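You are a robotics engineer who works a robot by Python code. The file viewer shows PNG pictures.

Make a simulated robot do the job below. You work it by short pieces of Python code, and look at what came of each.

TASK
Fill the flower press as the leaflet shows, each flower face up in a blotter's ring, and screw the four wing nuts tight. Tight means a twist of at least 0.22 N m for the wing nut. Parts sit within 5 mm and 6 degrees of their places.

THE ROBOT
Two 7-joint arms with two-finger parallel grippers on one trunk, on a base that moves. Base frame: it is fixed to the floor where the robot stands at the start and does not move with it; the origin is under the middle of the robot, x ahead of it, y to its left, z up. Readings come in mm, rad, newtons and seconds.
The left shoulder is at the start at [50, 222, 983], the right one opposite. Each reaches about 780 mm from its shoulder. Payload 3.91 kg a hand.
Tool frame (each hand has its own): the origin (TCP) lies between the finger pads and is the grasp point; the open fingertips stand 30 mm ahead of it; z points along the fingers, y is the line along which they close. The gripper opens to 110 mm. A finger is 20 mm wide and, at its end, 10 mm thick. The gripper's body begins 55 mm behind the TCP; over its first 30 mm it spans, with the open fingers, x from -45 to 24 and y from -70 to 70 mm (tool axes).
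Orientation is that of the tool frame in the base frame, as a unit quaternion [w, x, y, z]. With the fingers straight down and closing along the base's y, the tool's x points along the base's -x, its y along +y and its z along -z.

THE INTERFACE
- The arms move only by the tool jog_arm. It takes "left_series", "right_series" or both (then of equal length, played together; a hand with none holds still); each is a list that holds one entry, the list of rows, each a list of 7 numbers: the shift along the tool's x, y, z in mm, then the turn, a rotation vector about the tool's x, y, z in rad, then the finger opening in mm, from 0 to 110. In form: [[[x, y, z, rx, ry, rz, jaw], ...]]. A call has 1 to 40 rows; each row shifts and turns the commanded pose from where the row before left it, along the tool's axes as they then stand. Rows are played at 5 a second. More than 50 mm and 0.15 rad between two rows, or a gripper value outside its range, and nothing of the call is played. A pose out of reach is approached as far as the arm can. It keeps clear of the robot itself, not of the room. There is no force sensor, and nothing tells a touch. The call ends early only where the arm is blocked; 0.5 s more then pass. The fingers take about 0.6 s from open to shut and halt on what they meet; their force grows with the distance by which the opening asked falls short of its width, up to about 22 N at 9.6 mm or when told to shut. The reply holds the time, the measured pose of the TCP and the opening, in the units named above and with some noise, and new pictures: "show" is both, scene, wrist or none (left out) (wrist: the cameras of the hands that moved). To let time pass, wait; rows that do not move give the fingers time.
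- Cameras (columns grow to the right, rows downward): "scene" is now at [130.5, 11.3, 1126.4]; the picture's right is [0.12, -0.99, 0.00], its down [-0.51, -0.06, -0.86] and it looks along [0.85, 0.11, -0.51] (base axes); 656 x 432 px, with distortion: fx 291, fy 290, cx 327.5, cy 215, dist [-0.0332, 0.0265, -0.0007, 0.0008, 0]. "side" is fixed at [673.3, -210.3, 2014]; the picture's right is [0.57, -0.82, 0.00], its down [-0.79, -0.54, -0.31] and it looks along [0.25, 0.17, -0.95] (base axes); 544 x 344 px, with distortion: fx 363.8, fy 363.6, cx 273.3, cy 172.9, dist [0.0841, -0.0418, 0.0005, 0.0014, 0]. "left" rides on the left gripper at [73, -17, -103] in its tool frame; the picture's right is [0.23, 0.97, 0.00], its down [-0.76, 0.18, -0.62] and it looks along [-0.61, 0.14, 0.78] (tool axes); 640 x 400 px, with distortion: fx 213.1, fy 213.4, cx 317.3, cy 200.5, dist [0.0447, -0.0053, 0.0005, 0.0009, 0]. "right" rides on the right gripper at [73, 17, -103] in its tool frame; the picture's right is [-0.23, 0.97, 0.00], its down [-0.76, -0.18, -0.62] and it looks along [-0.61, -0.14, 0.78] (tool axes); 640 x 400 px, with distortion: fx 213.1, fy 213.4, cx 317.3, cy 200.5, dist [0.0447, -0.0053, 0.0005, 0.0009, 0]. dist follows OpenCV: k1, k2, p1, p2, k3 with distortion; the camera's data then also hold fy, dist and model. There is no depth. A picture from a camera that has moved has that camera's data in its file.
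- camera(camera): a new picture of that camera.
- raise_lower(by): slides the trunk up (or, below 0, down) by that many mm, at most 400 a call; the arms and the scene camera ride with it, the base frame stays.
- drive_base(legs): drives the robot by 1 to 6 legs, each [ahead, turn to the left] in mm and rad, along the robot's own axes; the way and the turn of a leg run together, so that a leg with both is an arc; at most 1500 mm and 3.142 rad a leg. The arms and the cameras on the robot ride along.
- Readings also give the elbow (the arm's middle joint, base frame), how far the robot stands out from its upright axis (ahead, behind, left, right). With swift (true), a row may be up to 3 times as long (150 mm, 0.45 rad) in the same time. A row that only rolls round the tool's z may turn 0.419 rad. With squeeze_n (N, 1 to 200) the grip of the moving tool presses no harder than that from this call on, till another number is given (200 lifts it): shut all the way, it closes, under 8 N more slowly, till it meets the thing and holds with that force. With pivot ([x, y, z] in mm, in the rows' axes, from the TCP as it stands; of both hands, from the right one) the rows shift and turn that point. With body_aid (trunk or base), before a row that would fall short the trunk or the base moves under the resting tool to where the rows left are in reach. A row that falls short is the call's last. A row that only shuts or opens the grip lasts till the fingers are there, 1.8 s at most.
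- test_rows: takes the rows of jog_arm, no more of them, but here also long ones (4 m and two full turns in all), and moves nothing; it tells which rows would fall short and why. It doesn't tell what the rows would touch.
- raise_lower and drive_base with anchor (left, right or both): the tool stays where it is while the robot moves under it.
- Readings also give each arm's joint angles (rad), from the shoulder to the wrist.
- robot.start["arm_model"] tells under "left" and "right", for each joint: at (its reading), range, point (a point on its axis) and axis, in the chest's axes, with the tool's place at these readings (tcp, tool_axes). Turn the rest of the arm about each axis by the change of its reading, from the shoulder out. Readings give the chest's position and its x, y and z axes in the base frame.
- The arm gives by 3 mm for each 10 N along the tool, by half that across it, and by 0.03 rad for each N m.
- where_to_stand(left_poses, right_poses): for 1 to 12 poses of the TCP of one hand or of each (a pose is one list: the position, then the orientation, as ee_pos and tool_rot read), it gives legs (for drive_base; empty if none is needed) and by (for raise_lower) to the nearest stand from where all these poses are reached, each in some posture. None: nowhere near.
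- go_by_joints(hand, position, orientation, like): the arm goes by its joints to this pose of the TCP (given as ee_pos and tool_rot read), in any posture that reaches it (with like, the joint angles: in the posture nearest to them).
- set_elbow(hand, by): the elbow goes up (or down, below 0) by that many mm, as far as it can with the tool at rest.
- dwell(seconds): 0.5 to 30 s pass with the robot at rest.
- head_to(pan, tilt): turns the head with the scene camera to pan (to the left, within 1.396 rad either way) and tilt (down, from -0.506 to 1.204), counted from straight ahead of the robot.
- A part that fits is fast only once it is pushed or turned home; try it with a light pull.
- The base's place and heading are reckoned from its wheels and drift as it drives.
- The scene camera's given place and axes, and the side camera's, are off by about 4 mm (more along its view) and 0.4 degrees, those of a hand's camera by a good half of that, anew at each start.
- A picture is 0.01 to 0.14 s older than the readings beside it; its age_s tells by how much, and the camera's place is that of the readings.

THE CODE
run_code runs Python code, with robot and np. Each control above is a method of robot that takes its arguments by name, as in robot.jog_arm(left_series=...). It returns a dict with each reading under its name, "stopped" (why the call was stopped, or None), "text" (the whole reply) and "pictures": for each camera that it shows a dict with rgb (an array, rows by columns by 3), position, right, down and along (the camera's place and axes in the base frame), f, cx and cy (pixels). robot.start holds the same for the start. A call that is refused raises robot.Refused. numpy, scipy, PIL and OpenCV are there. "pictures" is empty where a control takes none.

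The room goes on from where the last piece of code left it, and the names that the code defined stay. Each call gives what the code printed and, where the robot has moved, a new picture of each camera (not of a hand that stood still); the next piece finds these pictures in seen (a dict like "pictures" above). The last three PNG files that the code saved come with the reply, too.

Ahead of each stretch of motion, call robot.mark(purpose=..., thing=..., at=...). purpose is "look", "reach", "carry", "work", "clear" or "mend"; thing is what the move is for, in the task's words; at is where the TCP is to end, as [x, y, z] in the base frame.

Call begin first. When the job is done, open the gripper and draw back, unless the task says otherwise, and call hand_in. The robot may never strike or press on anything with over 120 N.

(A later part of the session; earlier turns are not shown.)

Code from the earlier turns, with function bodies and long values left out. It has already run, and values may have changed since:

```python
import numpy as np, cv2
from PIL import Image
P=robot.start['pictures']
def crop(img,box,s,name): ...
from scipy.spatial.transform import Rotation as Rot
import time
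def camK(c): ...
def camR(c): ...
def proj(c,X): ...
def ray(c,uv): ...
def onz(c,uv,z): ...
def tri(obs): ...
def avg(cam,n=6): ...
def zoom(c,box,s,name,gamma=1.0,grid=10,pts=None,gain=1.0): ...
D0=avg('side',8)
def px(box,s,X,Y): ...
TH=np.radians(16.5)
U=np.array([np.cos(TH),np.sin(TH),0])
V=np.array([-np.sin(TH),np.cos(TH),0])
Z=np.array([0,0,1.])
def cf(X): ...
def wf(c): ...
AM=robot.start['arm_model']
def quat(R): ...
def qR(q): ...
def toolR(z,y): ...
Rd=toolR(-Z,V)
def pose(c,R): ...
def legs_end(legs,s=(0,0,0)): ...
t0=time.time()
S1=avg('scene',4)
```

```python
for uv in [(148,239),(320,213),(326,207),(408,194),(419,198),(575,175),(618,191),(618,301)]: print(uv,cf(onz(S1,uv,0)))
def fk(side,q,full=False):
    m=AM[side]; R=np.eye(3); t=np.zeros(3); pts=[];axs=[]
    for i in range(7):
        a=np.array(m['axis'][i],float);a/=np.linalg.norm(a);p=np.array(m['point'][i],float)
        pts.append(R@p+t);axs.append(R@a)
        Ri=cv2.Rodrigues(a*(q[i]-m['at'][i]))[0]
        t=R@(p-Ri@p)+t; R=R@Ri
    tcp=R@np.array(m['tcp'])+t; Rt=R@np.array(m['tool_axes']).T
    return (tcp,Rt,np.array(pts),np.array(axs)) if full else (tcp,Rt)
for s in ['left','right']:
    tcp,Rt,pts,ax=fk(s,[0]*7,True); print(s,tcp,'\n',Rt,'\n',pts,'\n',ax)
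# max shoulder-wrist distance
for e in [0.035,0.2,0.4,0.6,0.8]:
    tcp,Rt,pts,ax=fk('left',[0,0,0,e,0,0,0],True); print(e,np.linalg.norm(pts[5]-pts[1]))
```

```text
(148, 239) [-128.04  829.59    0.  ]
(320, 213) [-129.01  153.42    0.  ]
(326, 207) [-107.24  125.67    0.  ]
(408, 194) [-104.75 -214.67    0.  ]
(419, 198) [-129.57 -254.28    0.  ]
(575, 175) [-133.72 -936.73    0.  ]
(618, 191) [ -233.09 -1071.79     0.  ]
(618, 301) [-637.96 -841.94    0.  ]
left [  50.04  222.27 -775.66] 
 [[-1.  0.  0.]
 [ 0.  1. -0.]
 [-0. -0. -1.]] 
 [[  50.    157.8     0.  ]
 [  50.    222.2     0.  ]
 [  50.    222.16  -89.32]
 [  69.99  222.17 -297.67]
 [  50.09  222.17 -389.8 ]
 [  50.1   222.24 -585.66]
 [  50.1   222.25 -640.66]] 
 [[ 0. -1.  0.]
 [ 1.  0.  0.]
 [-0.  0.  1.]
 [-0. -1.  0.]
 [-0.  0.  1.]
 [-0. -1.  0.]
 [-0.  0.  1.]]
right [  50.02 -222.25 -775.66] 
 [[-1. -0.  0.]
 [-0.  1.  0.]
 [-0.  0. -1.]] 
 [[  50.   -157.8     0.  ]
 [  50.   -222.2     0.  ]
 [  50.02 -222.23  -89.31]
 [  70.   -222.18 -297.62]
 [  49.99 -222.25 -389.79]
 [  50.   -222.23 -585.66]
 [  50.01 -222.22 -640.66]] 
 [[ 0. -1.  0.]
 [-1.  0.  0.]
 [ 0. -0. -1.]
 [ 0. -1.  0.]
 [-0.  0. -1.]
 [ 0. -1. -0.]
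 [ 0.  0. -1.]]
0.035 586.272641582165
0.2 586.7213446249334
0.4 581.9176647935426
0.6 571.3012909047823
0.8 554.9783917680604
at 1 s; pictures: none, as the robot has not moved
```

```python
LIM=np.array(AM['left']['range'])
def ik(side,p,R,q0,iters=60,null=None):
    q=np.array(q0,float)
    for it in range(iters):
        tcp,Rt,pts,ax=fk(side,q,True)
        e=np.r_[(p-tcp)/200,Rot.from_matrix(R@Rt.T).as_rotvec()]
        if np.linalg.norm(e)<2e-4 and null is None: break
        J=np.r_[np.cross(ax,tcp-pts).T/200,ax.T]
        w=np.ones(7)
        for k in range(3):
            Jw=J*w
            Ji=Jw.T@np.linalg.inv(Jw@Jw.T+1e-3*np.eye(6))
            dq=w*(Ji@e)
            bad=((q+dq>LIM[:,1])|(q+dq<LIM[:,0]))&(w>0)
            if not bad.any(): break
            w[bad]=0
        n=np.abs(dq).max()
        if n>0.3: dq*=0.3/n
        q=np.clip(q+dq,LIM[:,0],LIM[:,1])
    tcp,Rt,pts,ax=fk(side,q,True)
    return q,np.linalg.norm(p-tcp),np.linalg.norm(Rot.from_matrix(R@Rt.T).as_rotvec()),pts
def Rz(a): return Rot.from_rotvec([0,0,a]).as_matrix()
def Rx(a): return Rot.from_rotvec([a,0,0]).as_matrix()
def Ry(a): return Rot.from_rotvec([0,a,0]).as_matrix()
# all in counter axes: stand=(u,v,heading,chest z)
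def tochest(st,p,R):
    A=Rz(st[2]); return A.T@(np.array(p,float)-[st[0],st[1],st[3]]),A.T@R
def fromchest(st,p): return np.array(p)@Rz(st[2]).T+[st[0],st[1],st[3]]
def interp(p0,R0,p1,R1,n):
    rv=Rot.from_matrix(R0.T@R1).as_rotvec()
    return [(p0+(np.array(p1)-p0)*k/n,R0@Rot.from_rotvec(rv*k/n).as_matrix()) for k in range(1,n+1)]
def simpath(side,st,q,wps,n=12,verbose=True):
    q=np.array(q,float)
    for name,p,R in wps:
        p0,R0=fk(side,q); p1,R1=tochest(st,p,R); worst=0
        for pp,RR in interp(p0,R0,p1,R1,n):
            q,e,a,pts=ik(side,pp,RR,q); worst=max(worst,e)
        if verbose: print(f'{name:8s}',q,f'err {worst:.1f}','elb',fromchest(st,pts[3]).round(),'wr',pts[5].round())
    return q
eU,eV,eZ=np.eye(3)
Rrack=toolR(eU,-eV); Rflat=toolR(eU,-eZ)
print(Rrack,Rflat)
qr=robot.start['right_joint angles']
for st in [(-538,149,np.radians(-25),1000),(-540,60,np.radians(-15),1000),(-560,0,0,1000)]:
    print(st)
    simpath('right',st,qr,[('mid',[-150,-200,950],toolR(eU-eZ,-eU-eZ)),('pre',[-80,-288,850],Rrack),('c1',[20,-288,830],Rrack),('up',[0,-250,900],Rrack),('press',[-95,0,850],Rflat),('down',[-95,0,770],Rflat),('back',[-150,0,790],Rflat),('pre',[-50,-408,830],Rrack),('b1',[20,-408,830],Rrack),('lid',[20,-573,835],Rrack)])
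b=(295,195)
for z in [875,885,895]:
  print(z,[cf(onz(D0,px(b,8,*p),z)) for p in [(607,279),(505,722),(710,314),(612,757),(820,345),(722,797)]])
print([cf(onz(D0,px(b,8,*p),772)) for p in [(442,722),(540,757),(640,795),(738,828)]],cf(onz(D0,px(b,8,810,875),748)))
```

```text
[[ 0. -0.  1.]
 [ 0. -1.  0.]
 [ 1. -0.  0.]] [[ 0. -0.  1.]
 [-1. -0.  0.]
 [ 0. -1.  0.]]
(-538, 149, np.float64(-0.4363323129985824), 1000)
mid      [ 2.23  0.75 -1.87  2.32 -2.07  1.26 -3.  ] err 80.7 elb [-497. -323. 1138.] wr [ 287. -129.   93.]
pre      [ 2.16  0.2  -2.49  2.14 -2.7   1.5  -3.  ] err 127.1 elb [-376. -223. 1150.] wr [327. -91. -77.]
c1       [ 1.87  0.07 -2.49  1.46 -2.78  1.24 -3.  ] err 74.3 elb [-328. -205. 1071.] wr [ 466.  -64. -127.]
up       [ 2.09  0.05 -2.55  1.71 -2.83  1.26 -2.99] err 76.4 elb [-346. -188. 1135.] wr [425. -63. -79.]
press    [ 2.15 -0.37 -2.55  2.02 -2.86  1.51 -1.9 ] err 11.9 elb [-321.  -66. 1135.] wr [ 280.   -4. -136.]
down     [ 1.87 -0.37 -2.55  1.87 -2.86  1.57 -2.03] err 22.8 elb [-295.  -81. 1064.] wr [ 273.   17. -193.]
back     [ 1.94 -0.39 -2.55  2.1  -2.86  1.75 -1.94] err 20.8 elb [-300.  -72. 1082.] wr [ 225.  -14. -181.]
pre      [ 1.78  0.26 -2.55  1.34 -2.86  1.21 -3.  ] err 69.3 elb [-353. -254. 1045.] wr [ 505. -160. -153.]
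b1       [ 1.69  0.17 -2.55  0.95 -2.86  0.85 -3.  ] err 49.2 elb [-335. -234. 1017.] wr [ 568. -170. -143.]
lid      [ 1.5   0.26 -2.55  0.33 -2.86  0.27 -3.  ] err 51.4 elb [-353. -255.  964.] wr [ 614. -320. -118.]
(-540, 60, np.float64(-0.2617993877991494), 1000)
mid      [ 2.52  0.7  -2.15  2.41 -1.96  1.11 -2.98] err 44.3 elb [-453. -378. 1188.] wr [ 266. -138.   88.]
pre      [ 2.05  0.09 -2.56  2.19 -2.7   1.84 -2.98] err 101.0 elb [-290. -252. 1122.] wr [ 293.  -88. -124.]
c1       [ 1.92  0.08 -2.56  1.73 -2.74  1.53 -2.98] err 78.8 elb [-277. -253. 1087.] wr [ 404.  -74. -144.]
up       [ 2.12  0.07 -2.56  1.94 -2.81  1.52 -2.98] err 76.0 elb [-298. -246. 1141.] wr [370. -75. -93.]
press    [ 2.01 -0.31 -2.47  2.01 -2.86  1.68 -2.04] err 0.0 elb [-272. -135. 1105.] wr [ 262.    8. -150.]
down     [ 1.77 -0.39 -2.56  1.84 -2.86  1.73 -2.03] err 8.1 elb [-257. -119. 1038.] wr [ 257.   23. -216.]
back     [ 1.82 -0.4  -2.57  2.06 -2.86  1.9  -1.96] err 7.6 elb [-260. -115. 1050.] wr [ 212.   -9. -205.]
pre      [ 1.79  0.32 -2.57  1.69 -2.86  1.66 -2.93] err 77.0 elb [-298. -321. 1047.] wr [ 421. -152. -181.]
b1       [ 1.76  0.26 -2.57  1.39 -2.86  1.37 -2.93] err 60.2 elb [-288. -307. 1037.] wr [ 489. -161. -173.]
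lid      [ 1.32  0.26 -2.57  0.16 -2.86  0.49 -2.93] err 65.4 elb [-298. -302.  911.] wr [ 595. -346. -180.]
(-560, 0, 0, 1000)
mid      [ 2.53  0.87 -2.2   2.48 -1.95  1.25 -2.98] err 18.2 elb [-383. -439. 1161.] wr [ 258. -174.   80.]
pre      [ 2.03  0.22 -2.54  2.33 -2.59  1.95 -2.94] err 105.0 elb [-241. -276. 1116.] wr [ 265. -114. -117.]
c1       [ 1.91  0.26 -2.54  1.95 -2.63  1.79 -2.94] err 91.4 elb [-231. -288. 1082.] wr [ 362. -116. -148.]
up       [ 2.02  0.24 -2.54  2.06 -2.77  1.83 -2.94] err 77.4 elb [-240. -282. 1112.] wr [ 345. -110. -119.]
press    [ 1.86 -0.11 -2.37  2.   -2.85  1.85 -2.22] err 0.0 elb [-224. -176. 1071.] wr [ 275.   -0. -150.]
down     [ 1.69 -0.25 -2.56  1.82 -2.86  1.85 -2.06] err 0.0 elb [-224. -138. 1016.] wr [ 275.   -0. -230.]
back     [ 1.76 -0.35 -2.53  2.   -2.71  2.   -1.96] err 0.0 elb [-236. -111. 1035.] wr [ 220.   -0. -210.]
pre      [ 1.75  0.46 -2.53  1.9  -2.71  2.01 -2.88] err 102.4 elb [-239. -344. 1031.] wr [ 364. -168. -194.]
b1       [ 1.69  0.46 -2.53  1.54 -2.85  1.67 -3.  ] err 69.2 elb [-239. -345. 1017.] wr [ 450. -212. -205.]
lid      [ 1.36  0.51 -2.53  0.6  -2.85  1.1  -3.  ] err 82.8 elb [-254. -358.  928.] wr [ 533. -408. -243.]
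875 [array([ 201.18, -409.22,  875.  ]), array([  29.58, -409.92,  875.  ]), array([ 200.35, -449.56,  875.  ]), array([  30.14, -449.75,  875.  ]), array([ 201.89, -491.63,  875.  ]), array([  29.37, -490.5 ,  875.  ])]
885 [array([ 198.84, -407.19,  885.  ]), array([  28.75, -407.89,  885.  ]), array([ 198.02, -447.18,  885.  ]), array([  29.3 , -447.37,  885.  ]), array([ 199.54, -488.88,  885.  ]), array([  28.54, -487.76,  885.  ])]
895 [array([ 196.5 , -405.16,  895.  ]), array([  27.92, -405.85,  895.  ]), array([ 195.69, -444.8 ,  895.  ]), array([  28.46, -444.98,  895.  ]), array([ 197.2 , -486.13,  895.  ]), array([  27.71, -485.02,  895.  ])]
[array([  30.16, -406.92,  772.  ]), array([  29.64, -447.14,  772.  ]), array([  28.3, -487.9,  772. ]), array([  28.59, -527.05,  772.  ])] [  22.2 -564.5  748. ]
at 1 s; pictures: none, as the robot has not moved
```

```python
rng=np.random.default_rng(0)
def margin(q): return np.min(np.minimum(q-LIM[:,0],LIM[:,1]-q))
def postures(side,st,p,R,n=60):
    p1,R1=tochest(st,p,R); out=[]
    for i in range(n):
        q,e,a,pts=ik(side,p1,R1,rng.uniform(LIM[:,0],LIM[:,1]))
        if e<0.5 and a<0.005: out.append((q,pts))
    return out
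st=(-560,60,np.radians(-15),1050)
sol=postures('right',st,[20,-288,830],Rrack,80)
sol.sort(key=lambda s:-margin(s[0]))
for q,pts in sol[:20]: print(q,round(margin(q),2),pts[3].round())
```

```text
[ 0.92  0.7  -1.3   1.41 -0.94 -0.5  -1.04] 1.1 [ 243. -400. -142.]
[ 0.88  0.7  -1.25  1.41 -0.94 -0.48 -1.07] 1.1 [ 240. -398. -148.]
[ 0.8   0.67 -1.11  1.41 -0.93 -0.42 -1.17] 1.07 [ 231. -393. -164.]
[ 0.72  0.63 -0.98  1.41 -0.91 -0.36 -1.29] 1.04 [ 223. -385. -180.]
[ 1.07  0.72 -1.55  1.41 -0.92 -0.6  -0.9 ] 1.02 [ 258. -404. -113.]
[ 1.11  0.72 -1.61  1.41 -0.91 -0.62 -0.86] 0.95 [ 262. -404. -106.]
[ 0.57  0.52 -0.69  1.41 -0.69 -0.23 -1.73] 0.92 [ 206. -358. -215.]
[ 0.55  0.49 -0.64  1.41 -0.61 -0.21 -1.85] 0.89 [ 203. -352. -221.]
[ 0.52  0.46 -0.58  1.41 -0.5  -0.19 -2.01] 0.86 [ 200. -345. -227.]
[ 0.49  0.42 -0.51  1.41 -0.29 -0.17 -2.28] 0.72 [ 196. -335. -235.]
[ 0.8   0.67 -1.12  1.41  2.21  0.42  1.97] 0.65 [ 232. -393. -164.]
[ 0.79  0.67 -1.1   1.41  2.21  0.41  1.96] 0.65 [ 230. -392. -166.]
[ 1.09  0.72 -1.58  1.41  2.23  0.61  2.26] 0.64 [ 260. -404. -109.]
[ 1.36  0.67 -2.01  1.41 -0.84 -0.77 -0.66] 0.56 [ 286. -394.  -60.]
[ 0.6   0.55 -0.76  1.41  2.36  0.26  1.56] 0.5 [ 210. -366. -207.]
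[ 0.4   0.17 -0.16  1.41 -2.38  0.25 -0.52] 0.48 [ 183. -270. -263.]
[ 0.39  0.06 -0.02  1.41  0.89 -0.34  2.34] 0.46 [ 182. -238. -267.]
[ 0.4  -0.06  0.11  1.41  0.93 -0.43  2.15] 0.34 [ 183. -207. -266.]
[ 0.55  0.49 -0.64  1.41  2.52  0.21  1.31] 0.34 [ 203. -353. -220.]
[ 0.54  0.48 -0.62  1.41  2.56  0.2   1.25] 0.3 [ 202. -350. -223.]
at 1 s; pictures: none, as the robot has not moved
```

```python
for st in [(-560,100,np.radians(-16.5),1050),(-560,50,np.radians(-5),1050),(-540,100,np.radians(-25),1050)]:
    print(st)
    q=simpath('right',st,[1.0,0.7,-1.4,1.41,-0.94,-0.55,-1.0],[('pre',[-60,-288,840],Rrack),('c1',[15,-288,833],Rrack),('up',[-60,-270,900],Rrack),('press',[-95,0,850],Rflat),('down',[-95,0,770],Rflat),('back',[-150,0,790],Rflat),('pre',[-50,-408,830],Rrack),('b1',[15,-408,833],Rrack),('b3',[15,-488,833],Rrack),('lid',[20,-573,838],Rrack)])
```

```text
(-560, 100, np.float64(-0.2879793265790644), 1050)
pre      [ 0.91  0.97 -1.4   1.69 -0.98 -0.56 -0.93] err 0.0 elb [-500. -394.  940.] wr [ 407. -284. -210.]
c1       [ 0.98  0.74 -1.37  1.35 -1.07 -0.44 -0.83] err 0.0 elb [-440. -361.  923.] wr [ 479. -263. -217.]
up       [ 1.08  1.02 -1.45  1.85 -0.67 -0.6  -1.17] err 0.0 elb [-496. -403.  970.] wr [ 402. -267. -150.]
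press    [ 0.56  0.3  -1.24  1.89 -0.81 -1.05 -0.23] err 0.0 elb [-441. -240.  809.] wr [ 292.  -18. -200.]
down     [ 0.48  0.28 -1.29  1.67 -1.05 -0.96  0.03] err 0.0 elb [-459. -229.  795.] wr [ 292.  -18. -280.]
back     [ 0.4   0.37 -1.32  1.9  -1.06 -1.06 -0.07] err 0.0 elb [-490. -247.  790.] wr [ 239.  -33. -260.]
pre      [ 0.93  1.   -1.36  1.31 -1.73 -0.4  -0.08] err 0.0 elb [-504. -398.  947.] wr [ 451. -396. -220.]
b1       [ 1.08  0.78 -1.47  0.99 -1.9  -0.4   0.16] err 0.0 elb [-438. -371.  946.] wr [ 513. -378. -217.]
b3       [ 1.2   0.62 -1.8   0.43 -2.19 -0.67  0.78] err 0.0 elb [-394. -344.  954.] wr [ 536. -454. -217.]
lid      [ 1.25  0.58 -2.08  0.22 -2.05 -0.68  0.97] err 35.6 elb [-385. -339.  960.] wr [ 532. -495. -192.]
(-560, 50, np.float64(-0.08726646259971647), 1050)
pre      [ 0.81  1.18 -1.42  1.93 -0.89 -0.82 -1.01] err 0.0 elb [-455. -451.  962.] wr [ 338. -310. -210.]
c1       [ 0.9   0.98 -1.39  1.63 -0.87 -0.69 -0.99] err 0.0 elb [-406. -424.  940.] wr [ 413. -303. -217.]
up       [ 0.94  1.22 -1.4   2.08 -0.64 -0.84 -1.22] err 0.0 elb [-455. -456.  982.] wr [ 337. -292. -150.]
press    [ 0.56  0.34 -1.27  1.95 -0.87 -1.28 -0.21] err 0.0 elb [-380. -269.  809.] wr [ 278.  -26. -200.]
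down     [ 0.48  0.33 -1.34  1.73 -1.04 -1.2   0.04] err 0.0 elb [-398. -264.  797.] wr [ 278.  -26. -280.]
back     [ 0.41  0.38 -1.38  1.93 -1.08 -1.31 -0.06] err 0.0 elb [-422. -277.  791.] wr [ 224.  -31. -260.]
pre      [ 0.78  1.29 -1.36  1.63 -1.29 -0.61 -0.46] err 0.0 elb [-480. -462.  981.] wr [ 359. -428. -220.]
b1       [ 0.88  1.11 -1.34  1.39 -1.34 -0.48 -0.42] err 0.0 elb [-433. -442.  958.] wr [ 423. -423. -217.]
b3       [ 0.98  1.11 -1.46  1.1  -1.82 -0.5   0.18] err 0.0 elb [-426. -443.  968.] wr [ 430. -502. -217.]
lid      [ 1.12  0.94 -1.71  0.52 -2.19 -0.72  0.81] err 0.0 elb [-379. -418.  964.] wr [ 443. -587. -212.]
(-540, 100, np.float64(-0.4363323129985824), 1050)
pre      [ 0.96  0.81 -1.42  1.63 -0.99 -0.49 -0.96] err 0.0 elb [-509. -382.  926.] wr [ 427. -229. -210.]
c1       [ 1.01  0.56 -1.38  1.27 -1.14 -0.37 -0.81] err 0.0 elb [-446. -346.  913.] wr [ 495. -197. -217.]
up       [ 1.14  0.85 -1.51  1.79 -0.66 -0.56 -1.19] err 0.0 elb [-503. -395.  962.] wr [ 419. -213. -150.]
press    [ 0.54  0.19 -1.27  1.85 -0.82 -0.96 -0.29] err 0.0 elb [-463. -222.  799.] wr [ 273.   17. -200.]
down     [ 0.45  0.18 -1.31  1.63 -1.08 -0.85 -0.01] err 0.0 elb [-482. -210.  786.] wr [ 273.   17. -280.]
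back     [ 0.37  0.29 -1.34  1.87 -1.07 -0.94 -0.12] err 0.0 elb [-517. -228.  780.] wr [ 224.   -6. -260.]
pre      [ 1.01  0.82 -1.41  1.23 -1.87 -0.36  0.02] err 0.0 elb [-507. -386.  938.] wr [ 487. -334. -220.]
b1       [ 1.16  0.58 -1.56  0.88 -2.01 -0.41  0.28] err 0.0 elb [-436. -356.  945.] wr [ 545. -306. -217.]
b3       [ 1.23  0.4  -1.91  0.29 -2.2  -0.68  0.87] err 5.3 elb [-391. -322.  950.] wr [ 573. -375. -213.]
lid      [ 1.3   0.43 -2.15  0.25 -1.98 -0.61  0.91] err 44.4 elb [-394. -332.  964.] wr [ 573. -407. -188.]
at 1 s; pictures: none, as the robot has not moved
```

```python
def Rtilt(az,t,cam=1):
    d=np.array([np.cos(az),np.sin(az),0]); z=-eZ*np.cos(t)+d*np.sin(t); x=cam*(d*np.cos(t)+eZ*np.sin(t))
    return np.c_[x,np.cross(z,x),z]
def leafdist(p):
    p=np.atleast_2d(p); a=np.array([-88,738.]);b=np.array([63.,999]); w=p[:,[0,2]]-a; s=np.clip(w@(b-a)/((b-a)@(b-a)),0,1)
    d2=np.sum((w-s[:,None]*(b-a))**2,1); dv=np.maximum(0,np.maximum(116-p[:,1],p[:,1]-535))
    return np.sqrt(d2+dv**2)
def armclear(st,pts):
    P_=fromchest(st,pts); s=np.linspace(0,1,12)[:,None]
    return leafdist(np.r_[P_[1]+(P_[3]-P_[1])*s,P_[3]+(P_[5]-P_[3])*s]).min()
for cam in [1,-1]:
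  for st in [(-425,350,np.radians(-60),1130)]:
    for tgt,az,t in [([393,553,772],0.2,0.5),([305,305,772],-0.1,0.3)]:
        sol=postures('left',st,tgt,Rtilt(az,t,cam),60)
        sol.sort(key=lambda s:-armclear(st,s[1]))
        print(cam,tgt,len(sol))
        for q,pts in sol[::max(1,len(sol)//9)]: print('  ',q,round(margin(q),2),fromchest(st,pts[3]).round(),round(armclear(st,pts)))
```

```text
1 [393, 553, 772] 20
   [ 1.28  1.47 -2.32  0.76 -0.98  0.43  0.46] 0.25 [  67.  531. 1104.] 89
   [ 1.37  0.96  2.44  0.76 -1.7  -0.57  2.5 ] 0.12 [  87.  411. 1083.] 84
   [ 0.44  1.49 -1.28  0.76 -1.24  0.5   0.54] 0.73 [  60.  545. 1093.] 78
   [-0.01  1.46 -0.7   0.76 -1.4   0.56  0.56] 0.73 [  55.  552. 1084.] 71
   [ 1.23  0.88  2.26  0.77  1.73  0.69 -0.64] 0.31 [  81.  396. 1059.] 63
   [-0.3   1.34 -0.08  0.77  1.41 -0.69 -2.57] 0.43 [  42.  564. 1057.] 51
   [ 1.14  0.84  2.14  0.77  1.9   0.77 -0.61] 0.43 [  76.  390. 1042.] 45
   [-0.29  1.23  0.17  0.76 -1.97  0.8   0.52] 0.73 [  32.  566. 1032.] 35
   [ 0.94  0.77  1.88  0.76  2.23  0.91 -0.51] 0.63 [  63.  391. 1006.] 7
   [ 0.65  0.74  1.53  0.76 -0.48 -1.05  2.84] 0.16 [ 42. 417. 966.] 2
1 [305, 305, 772] 15
   [ 1.58  1.31 -2.25  1.23 -1.62  0.75  0.99] 0.32 [  84.  481. 1118.] 99
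   [ 1.61  0.35  2.29  1.23  1.47  0.65 -0.68] 0.27 [  30.  238. 1127.] 80
   [ 1.    1.36 -1.48  1.23 -1.8   0.9   0.96] 1.06 [  76.  500. 1087.] 77
   [ 0.9   1.35 -1.35  1.23 -1.83  0.92  0.95] 1.03 [  74.  502. 1081.] 73
   [ 1.4   0.22  2.    1.23  1.8   0.9  -0.65] 0.56 [   4.  215. 1073.] 42
   [ 0.31  1.22 -0.48  1.23  1.07 -1.12 -2.28] 0.72 [  57.  512. 1030.] 26
   [ 0.29  1.21 -0.45  1.23  1.05 -1.13 -2.29] 0.71 [  56.  512. 1026.] 23
   [ 0.27  1.19 -0.4   1.23 -2.11  1.14  0.84] 0.75 [  54.  512. 1022.] 19
   [ 0.9   0.17  1.35  1.23 -0.73 -1.34  2.78] 0.22 [-34. 253. 952.] 6
   [ 0.19  0.86  0.16  1.23 -2.53  1.4   0.6 ] 0.34 [ 18. 483. 945.] 5
   [ 0.7   0.24  1.09  1.23 -0.46 -1.46  2.96] 0.04 [-37. 296. 918.] 4
   [ 0.58  0.31  0.93  1.23  2.86  1.51 -0.06] 0.01 [-35. 329. 904.] 3
   [ 0.67  0.25  1.04  1.23  2.73  1.48 -0.15] 0.14 [-37. 305. 913.] 2
   [ 0.66  0.26  1.03  1.23 -0.4  -1.48  3.  ] 0.0 [-37. 307. 912.] 2
   [ 1.06  0.15  1.56  1.23  2.22  1.22 -0.48] 0.55 [-26. 229. 987.] 1
-1 [393, 553, 772] 25
   [ 1.41  1.45 -2.5   0.76 -0.89  0.42 -2.71] 0.06 [  69.  527. 1107.] 91
   [1.39 0.97 2.47 0.76 1.4  0.56 2.51] 0.1 [  87.  413. 1086.] 86
   [1.36 0.95 2.42 0.76 1.47 0.59 2.5 ] 0.14 [  87.  409. 1081.] 82
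   [ 0.47  1.49 -1.32  0.76  1.91 -0.5   0.54] 0.73 [  60.  544. 1093.] 78
   [ 0.17  1.48 -0.94  0.76 -1.32  0.53 -2.59] 0.41 [  57.  549. 1088.] 74
   [-0.03  1.46 -0.68  0.76  1.74 -0.56  0.57] 0.73 [  54.  553. 1083.] 70
   [ 1.24  0.88  2.27  0.76 -1.42 -0.69 -0.64] 0.3 [  82.  396. 1061.] 64
   [-0.29  1.35 -0.13  0.76 -1.69  0.68 -2.57] 0.43 [  43.  563. 1060.] 53
   [-0.29  1.25  0.13  0.76  1.21 -0.78  0.53] 0.73 [  34.  566. 1036.] 38
   [1.03 0.8  2.   0.76 2.08 0.85 2.58] 0.42 [  69.  389. 1022.] 24
   [ 0.2   0.84  0.98  0.76  0.2  -1.1   0.08] 0.73 [ 18. 493. 950.] 9
   [ 0.66  0.74  1.55  0.76 -0.5  -1.05 -0.32] 0.73 [ 43. 415. 968.] 2
   [ 0.04  0.92  0.78  0.76  0.46 -1.06  0.22] 0.73 [ 16. 522. 963.] 1
-1 [305, 305, 772] 21
   [ 1.77  1.25 -2.54  1.23 -1.51  0.67 -2.16] 0.02 [  87.  467. 1134.] 108
   [ 1.68  1.29 -2.4   1.23 -1.57  0.72 -2.15] 0.17 [  85.  475. 1126.] 104
   [ 1.62  1.3  -2.32  1.23 -1.6   0.74 -2.15] 0.25 [  85.  478. 1121.] 101
   [ 1.71  0.45  2.45  1.23 -1.9  -0.52 -0.62] 0.12 [  45.  260. 1151.] 97
   [ 1.38  1.34 -1.98  1.23 -1.69  0.81 -2.16] 0.58 [  81.  489. 1106.] 92
   [ 1.18  1.35 -1.71  1.23 -1.75  0.86 -2.17] 0.83 [  78.  495. 1095.] 85
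   [ 0.84  1.35 -1.28  1.23  1.3  -0.93  0.95] 1.08 [  74.  503. 1078.] 71
   [ 0.61  1.32 -0.97  1.23  1.23 -0.99  0.93] 1.02 [  69.  508. 1064.] 59
   [ 0.37  1.25 -0.59  1.23 -2.03  1.08 -2.26] 0.74 [  61.  512. 1039.] 36
   [ 0.5   0.38  0.8   1.23 -0.14 -1.53  0.05] 0.47 [-30. 357. 898.] 9
   [ 0.22  0.77  0.27  1.23  0.5  -1.45  0.52] 0.56 [  8. 468. 930.] 5
at 1 s; pictures: none, as the robot has not moved
```

```python
def show(r):
    for k in ['stopped','time_s','left_ee_pos','left_tool_rot','left_opening','left_joint angles','left_elbow','right_ee_pos','right_tool_rot','right_opening','right_joint angles','right_elbow','robot x, y, heading','stands out','chest position']:
        if k in r: print(k,r[k])
robot.mark(purpose='reach',thing='first card in the rack',at=[float(x) for x in wf([15,-288,833])])
r=robot.raise_lower(by=130)
x,y,h=r['robot x, y, heading']; g=wf([-545,100,0]); d=g[:2]-[x,y]; a=np.arctan2(d[1],d[0])
r=robot.drive_base(legs=[[0,float(a-h)],[float(np.linalg.norm(d)),0],[0,float(TH+np.radians(-20)-a)]])
r=robot.head_to(pan=-0.05,tilt=0.68)
show(r); last=r
```

```text
stopped None
time_s 9.4
left_ee_pos [508.1, 152.7, 1159.5]
left_tool_rot [0.0, 0.034, 0.999, 0.0]
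left_opening 109.7
left_joint angles [2.189, 0.984, -1.527, 1.81, 2.072, -2.012, 0.948]
left_elbow [357.8, 361.5, 1218.5]
right_ee_pos [510.1, -218.6, 1126.8]
right_tool_rot [-0.001, 0.034, 0.999, 0.001]
right_opening 110.2
right_joint angles [1.831, 0.522, -1.203, 1.724, -1.241, 2.012, -1.82]
right_elbow [412.0, -458.2, 1185.5]
robot x, y, heading [131.5, -82.9, -0.063]
stands out [434.0, 293.0, 522.0, 422.0]
chest position [129.3, -83.9, 1111.4]
at 9 s; pictures: scene, right, left, side
```

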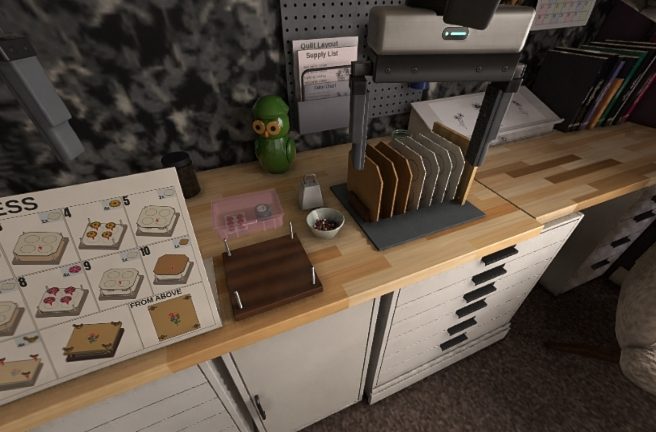

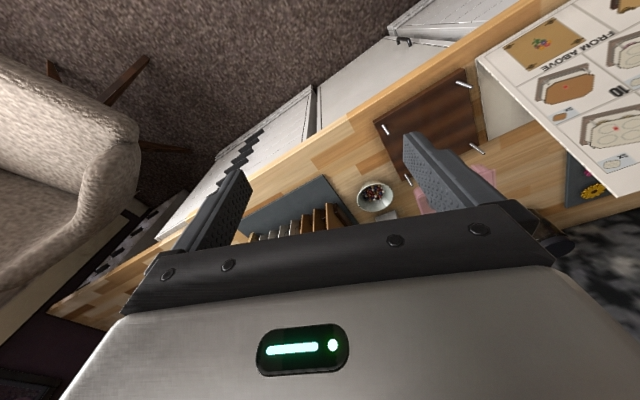

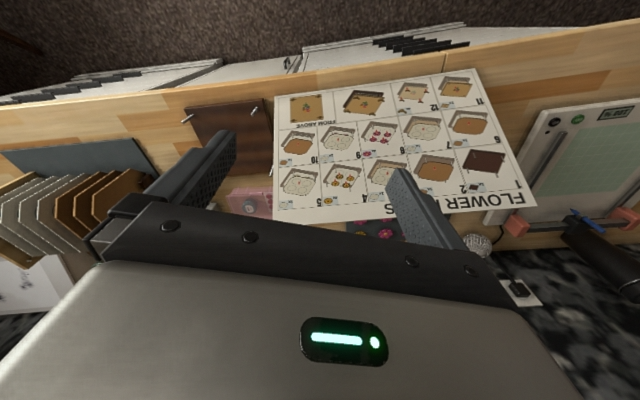

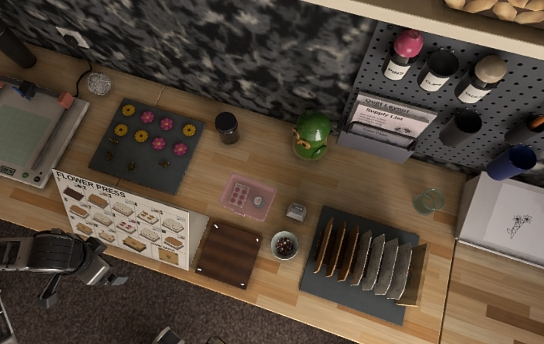

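```python
S2=avg('scene',8); L2=avg('left',8); R2=avg('right',8)
zoom(S2,(0,180,230,400),5,'a.png',0.8,grid=0)
im=zoom(L2,(265,60,545,230),4.5,'b.png',0.8,grid=0); Image.fromarray(im[::-1,::-1]).save('b.png')
zoom(S2,(325,110,495,260),7,'c.png',0.7)
```

```text
at 9 s; pictures: a.png, b.png, c.png
```

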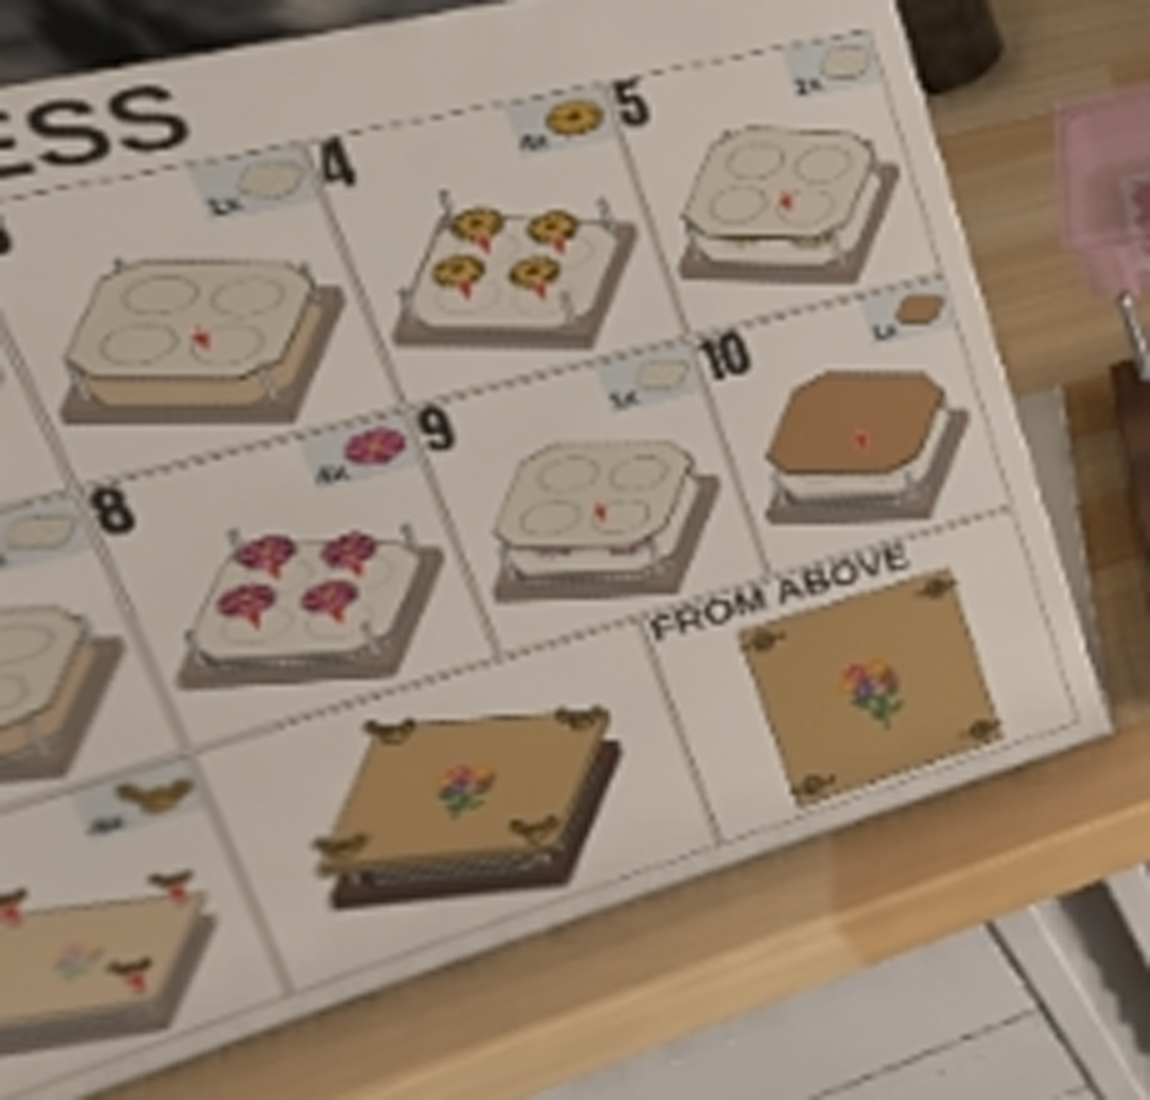

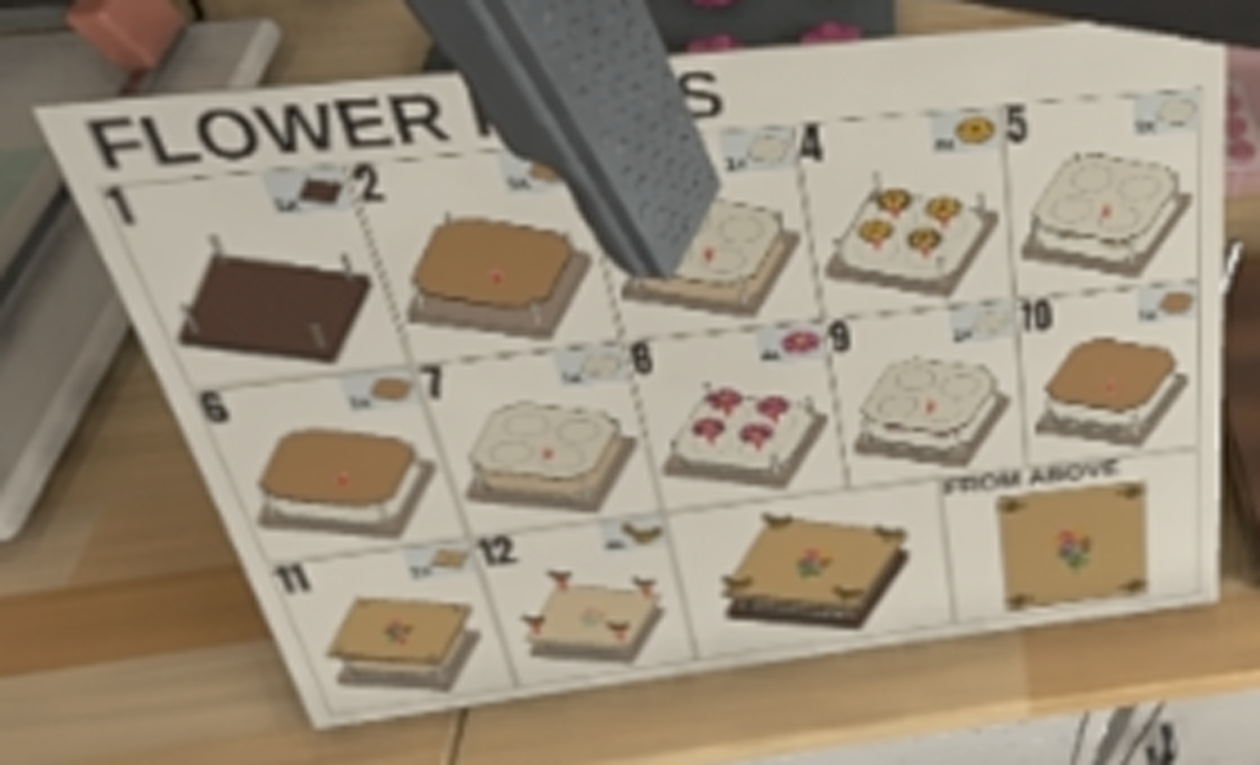

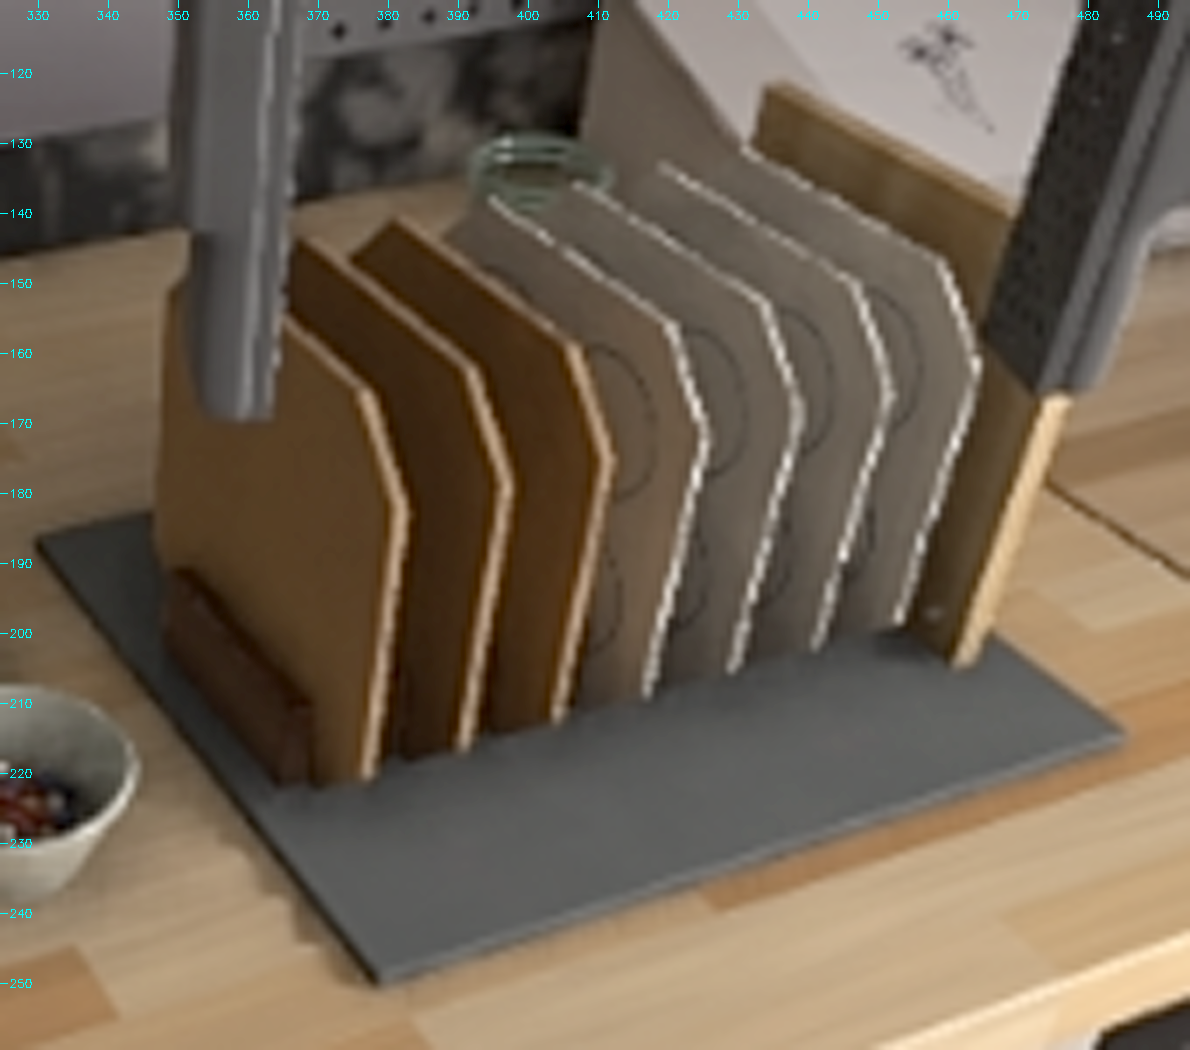

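```python
B=np.array([[-75,75],[-75,-75],[75,-75],[75,75]],float)  # FL FR BR BL
bp=np.array([[*b,z] for b in B for z in (754.5,805.5)])
zoom(S2,(210,210,335,330),8,'a.png',0.7,pts=proj(S2,wf(bp)))
zoom(R2,(365,55,505,195),7,'b.png',0.7,pts=proj(R2,wf(bp)))
zoom(L2,(170,85,290,195),8,'c.png',0.7,pts=proj(L2,wf(bp)))
```

```text
at 9 s; pictures: a.png, b.png, c.png
```

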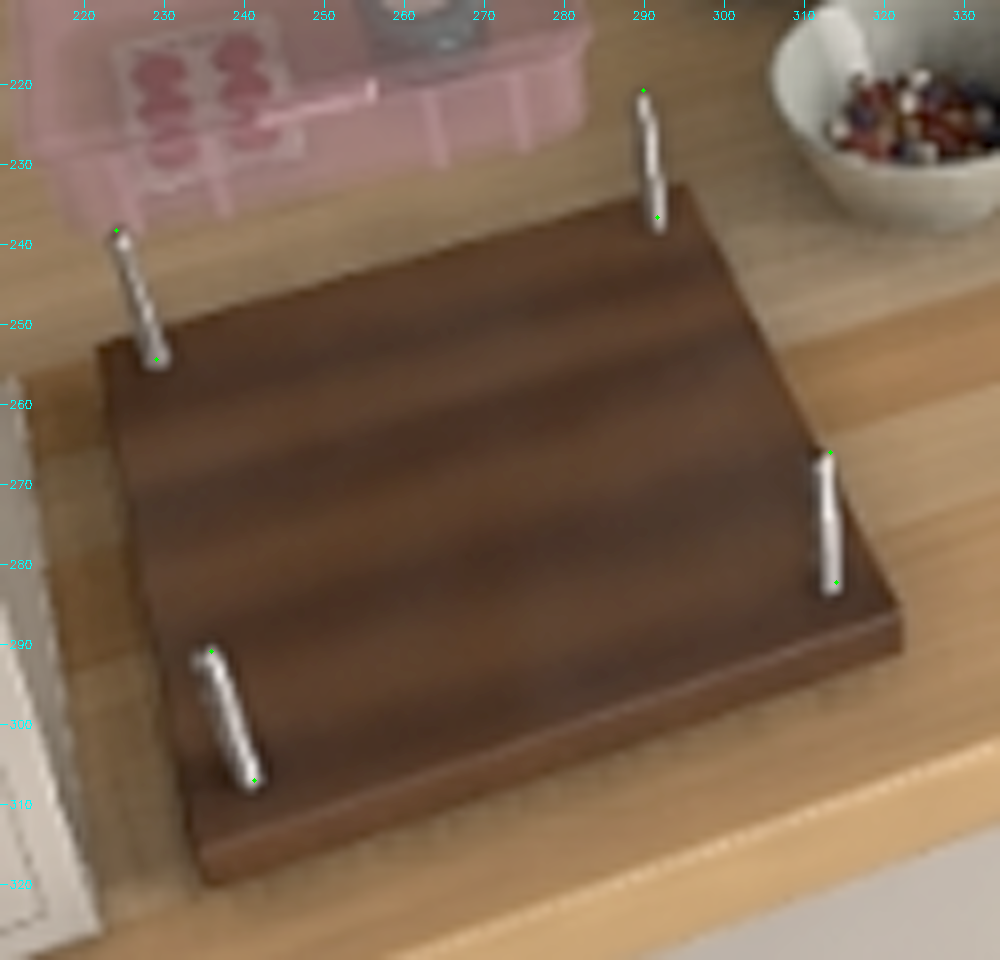

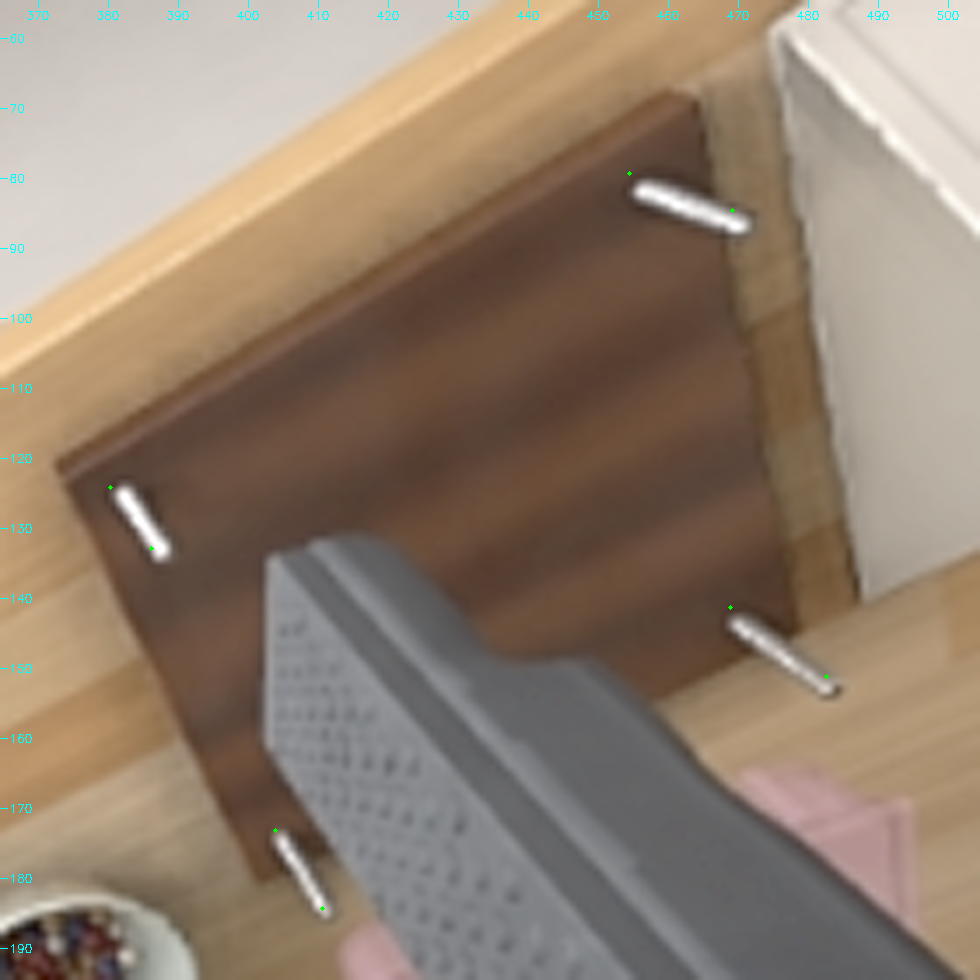

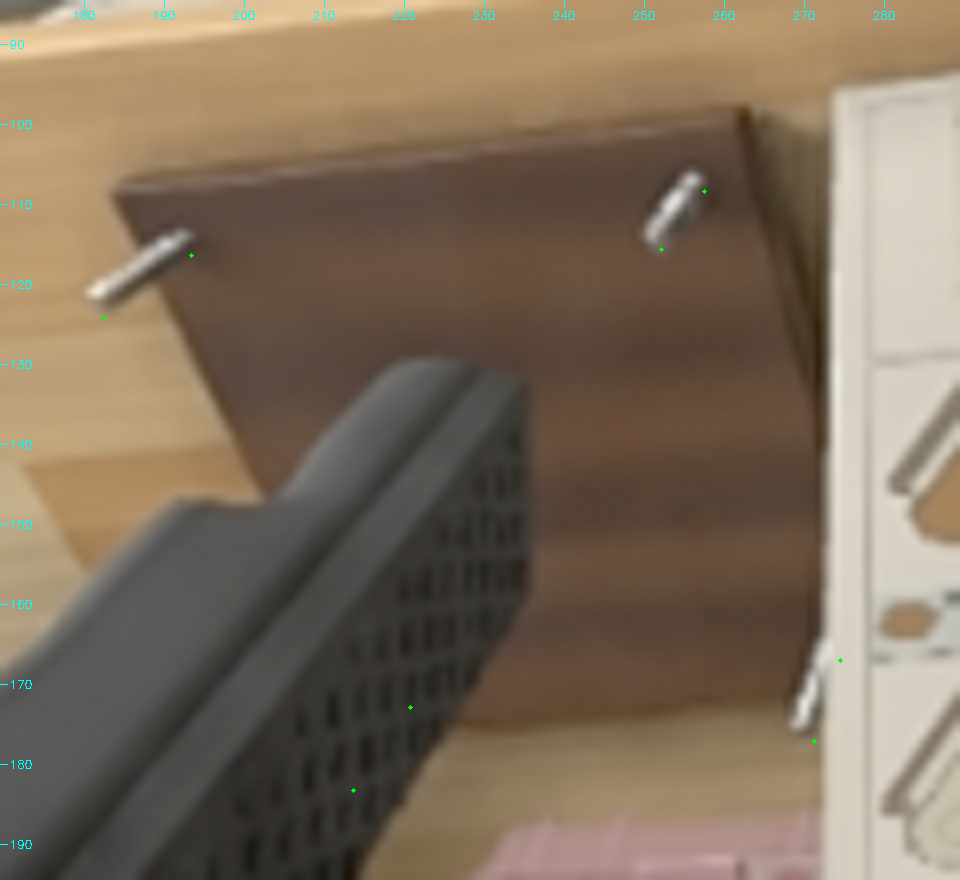

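```python
def Acf(): return np.c_[U,V,Z]
def rd(n=4):
    rs=[robot.camera(camera='side') for i in range(n)]
    return rs
rs=rd(5)
print(rs[0].keys())
for r in rs: print(r.get('right_ee_pos'),r.get('right_tool_rot'),r.get('right_opening'),r.get('robot x, y, heading'),r.get('time_s'))
def stand(r):
    c=cf(r['chest position']); ax=np.array(r['chest axes'][0]); 
    return (c[0],c[1],r['robot x, y, heading'][2]-TH,c[2])
st=stand(last); print(st)
p1,R1=tochest(st,[-70,-288,835],Rrack)
qg,e,a,pts=ik('right',p1,R1,[0.85,0.8,-1.3,1.6,-0.9,-0.5,-1.0]); print(qg,e,a)
q0=np.array(last['right_joint angles'])
for s in np.linspace(0,1,11):
    tcp,Rt,pts,ax=fk('right',q0+(qg-q0)*s,True); print(round(s,1),fromchest(st,tcp).round(),(Rz(st[2])@Rt[:,2]).round(2),fromchest(st,pts[3]).round())
```

```text
dict_keys(['stopped', 'text', 'taken', 'pictures'])
None None None None None
None None None None None
None None None None None
None None None None None
None None None None None
(np.float64(-551.0535423720032), np.float64(97.3151244117112), np.float64(-0.3509793265790644), np.float64(1111.4))
[ 0.7   0.81 -1.25  1.52 -1.32 -0.51 -0.76] 0.00216815489647718 3.937676778121507e-06
0.0 [-224. -139. 1126.] [-0.  0. -1.] [-385. -341. 1187.]
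0.1 [-191. -115. 1093.] [ 0.05  0.25 -0.97] [-385. -349. 1157.]
0.2 [-158.  -97. 1065.] [ 0.13  0.46 -0.88] [-388. -356. 1127.]
0.3 [-124.  -87. 1042.] [ 0.24  0.61 -0.76] [-394. -361. 1098.]
0.4 [ -93.  -88. 1019.] [ 0.37  0.7  -0.61] [-404. -365. 1070.]
0.5 [ -64. -101.  995.] [ 0.52  0.72 -0.47] [-417. -368. 1043.]
0.6 [ -42. -125.  968.] [ 0.67  0.66 -0.34] [-432. -370. 1019.]
0.7 [ -30. -159.  937.] [ 0.8   0.55 -0.22] [-450. -371.  997.]
0.8 [ -29. -199.  904.] [ 0.91  0.39 -0.13] [-470. -371.  977.]
0.9 [ -42. -243.  869.] [ 0.98  0.2  -0.06] [-491. -370.  961.]
1.0 [ -70. -288.  835.] [ 1.  0. -0.] [-514. -368.  947.]
at 9 s; pictures: none, as the robot has not moved
```

```python
def W(p): return [float(x) for x in wf(p)]
def WQ(R): return quat(Acf()@R)
def cur(side,r=None):
    r=r or last
    return cf(r[side+'_ee_pos']),Acf().T@qR(r[side+'_tool_rot'])
robot.mark(purpose='reach',thing='first card in the rack',at=W([15,-288,830]))
last=robot.go_by_joints(hand='right',position=W([-70,-288,832]),orientation=WQ(Rrack),like=[float(x) for x in qg])
show(last); print(cur('right'))
R3=avg('right',6); S3=avg('scene',6)
zoom(R3,(0,0,640,400),2,'a.png',0.7,grid=50)
```

```text
stopped None
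time_s 13.0
left_ee_pos [508.0, 152.7, 1159.4]
left_tool_rot [0.0, 0.034, 0.999, 0.0]
left_opening 109.7
left_joint angles [2.189, 0.984, -1.527, 1.81, 2.072, -2.012, 0.948]
left_elbow [357.8, 361.5, 1218.5]
right_ee_pos [700.0, -317.9, 833.4]
right_tool_rot [-0.104, 0.7, 0.102, 0.7]
right_opening 110.2
right_joint angles [0.667, 0.791, -1.211, 1.501, -1.365, -0.483, -0.744]
right_elbow [291.2, -512.7, 941.7]
robot x, y, heading [131.5, -82.9, -0.063]
stands out [636.0, 293.0, 522.0, 491.0]
chest position [129.2, -83.9, 1111.3]
(array([ -70.31, -289.14,  833.4 ]), array([[-0.,  0.,  1.],
       [-0., -1.,  0.],
       [ 1., -0.,  0.]]))
at 13 s; pictures: scene, right, side, a.png
```

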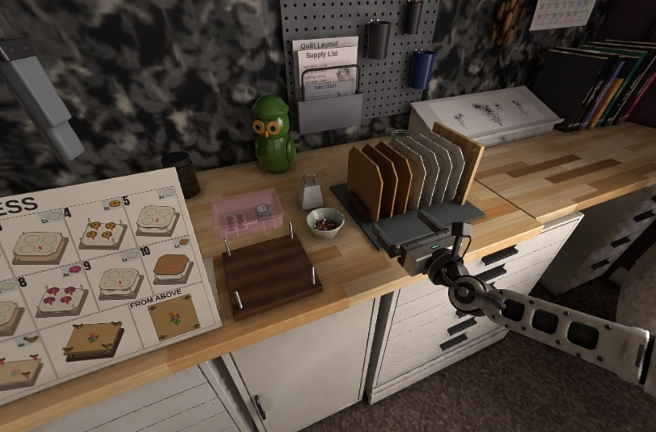

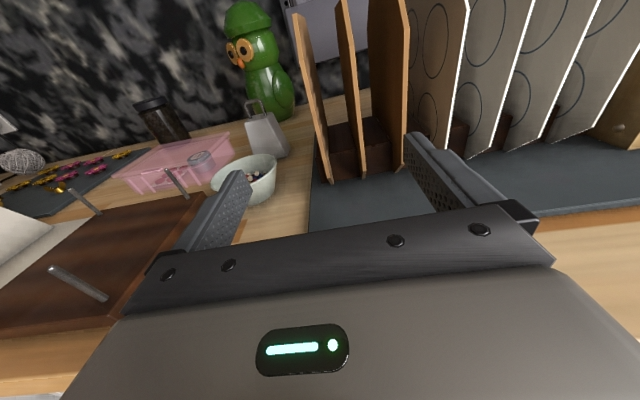

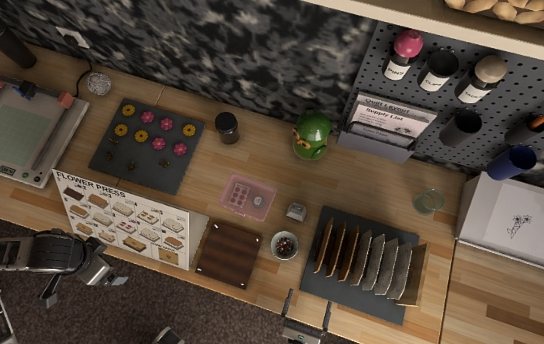

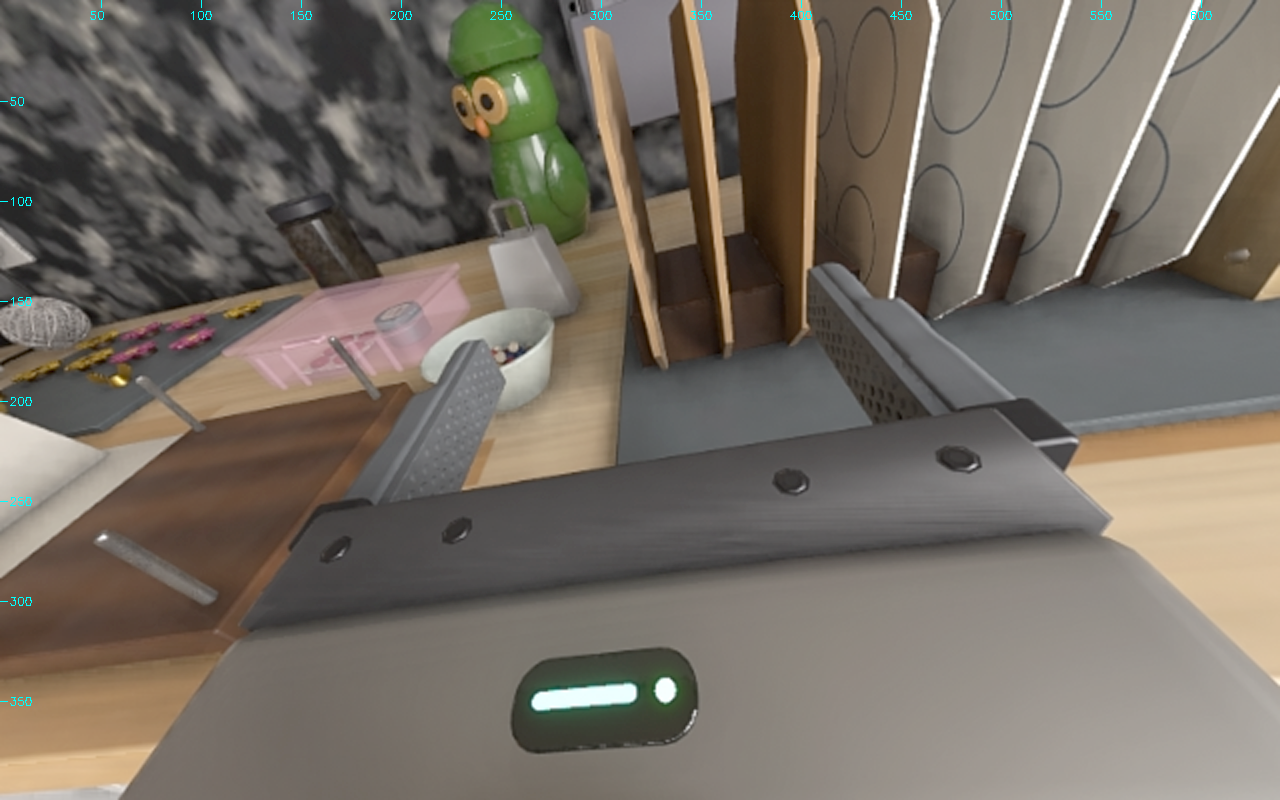

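```python
zoom(R3,(30,150,230,330),6,'a.png',0.8,pts=proj(R3,wf(bp)))
def toolpts(side,pts,r=None):
    r=r or last
    return np.array(r[side+'_ee_pos'])+np.array(pts,float)@qR(r[side+'_tool_rot']).T
tp=[[x,y*55,z] for x in (-10,10) for y in (-1,1) for z in (30,0,-30)]
zoom(R3,(200,100,460,230),5,'b.png',0.8,pts=proj(R3,toolpts('right',tp)))
def octa(h=85,c=30): return np.array([[-h,-h+c],[-h,h-c],[-h+c,h],[h-c,h],[h,h-c],[h,-h+c],[h-c,-h],[-h+c,-h]],float)
sp=np.array([[114+a,v,827+b] for v in (-288,-328,-368,-408,-448,-488,-528) for a,b in octa()[[0,1,2,7]]])
zoom(R3,(280,0,640,200),3.6,'c.png',0.8,grid=20,pts=proj(R3,wf(sp)))
```

```text
at 13 s; pictures: a.png, b.png, c.png
```

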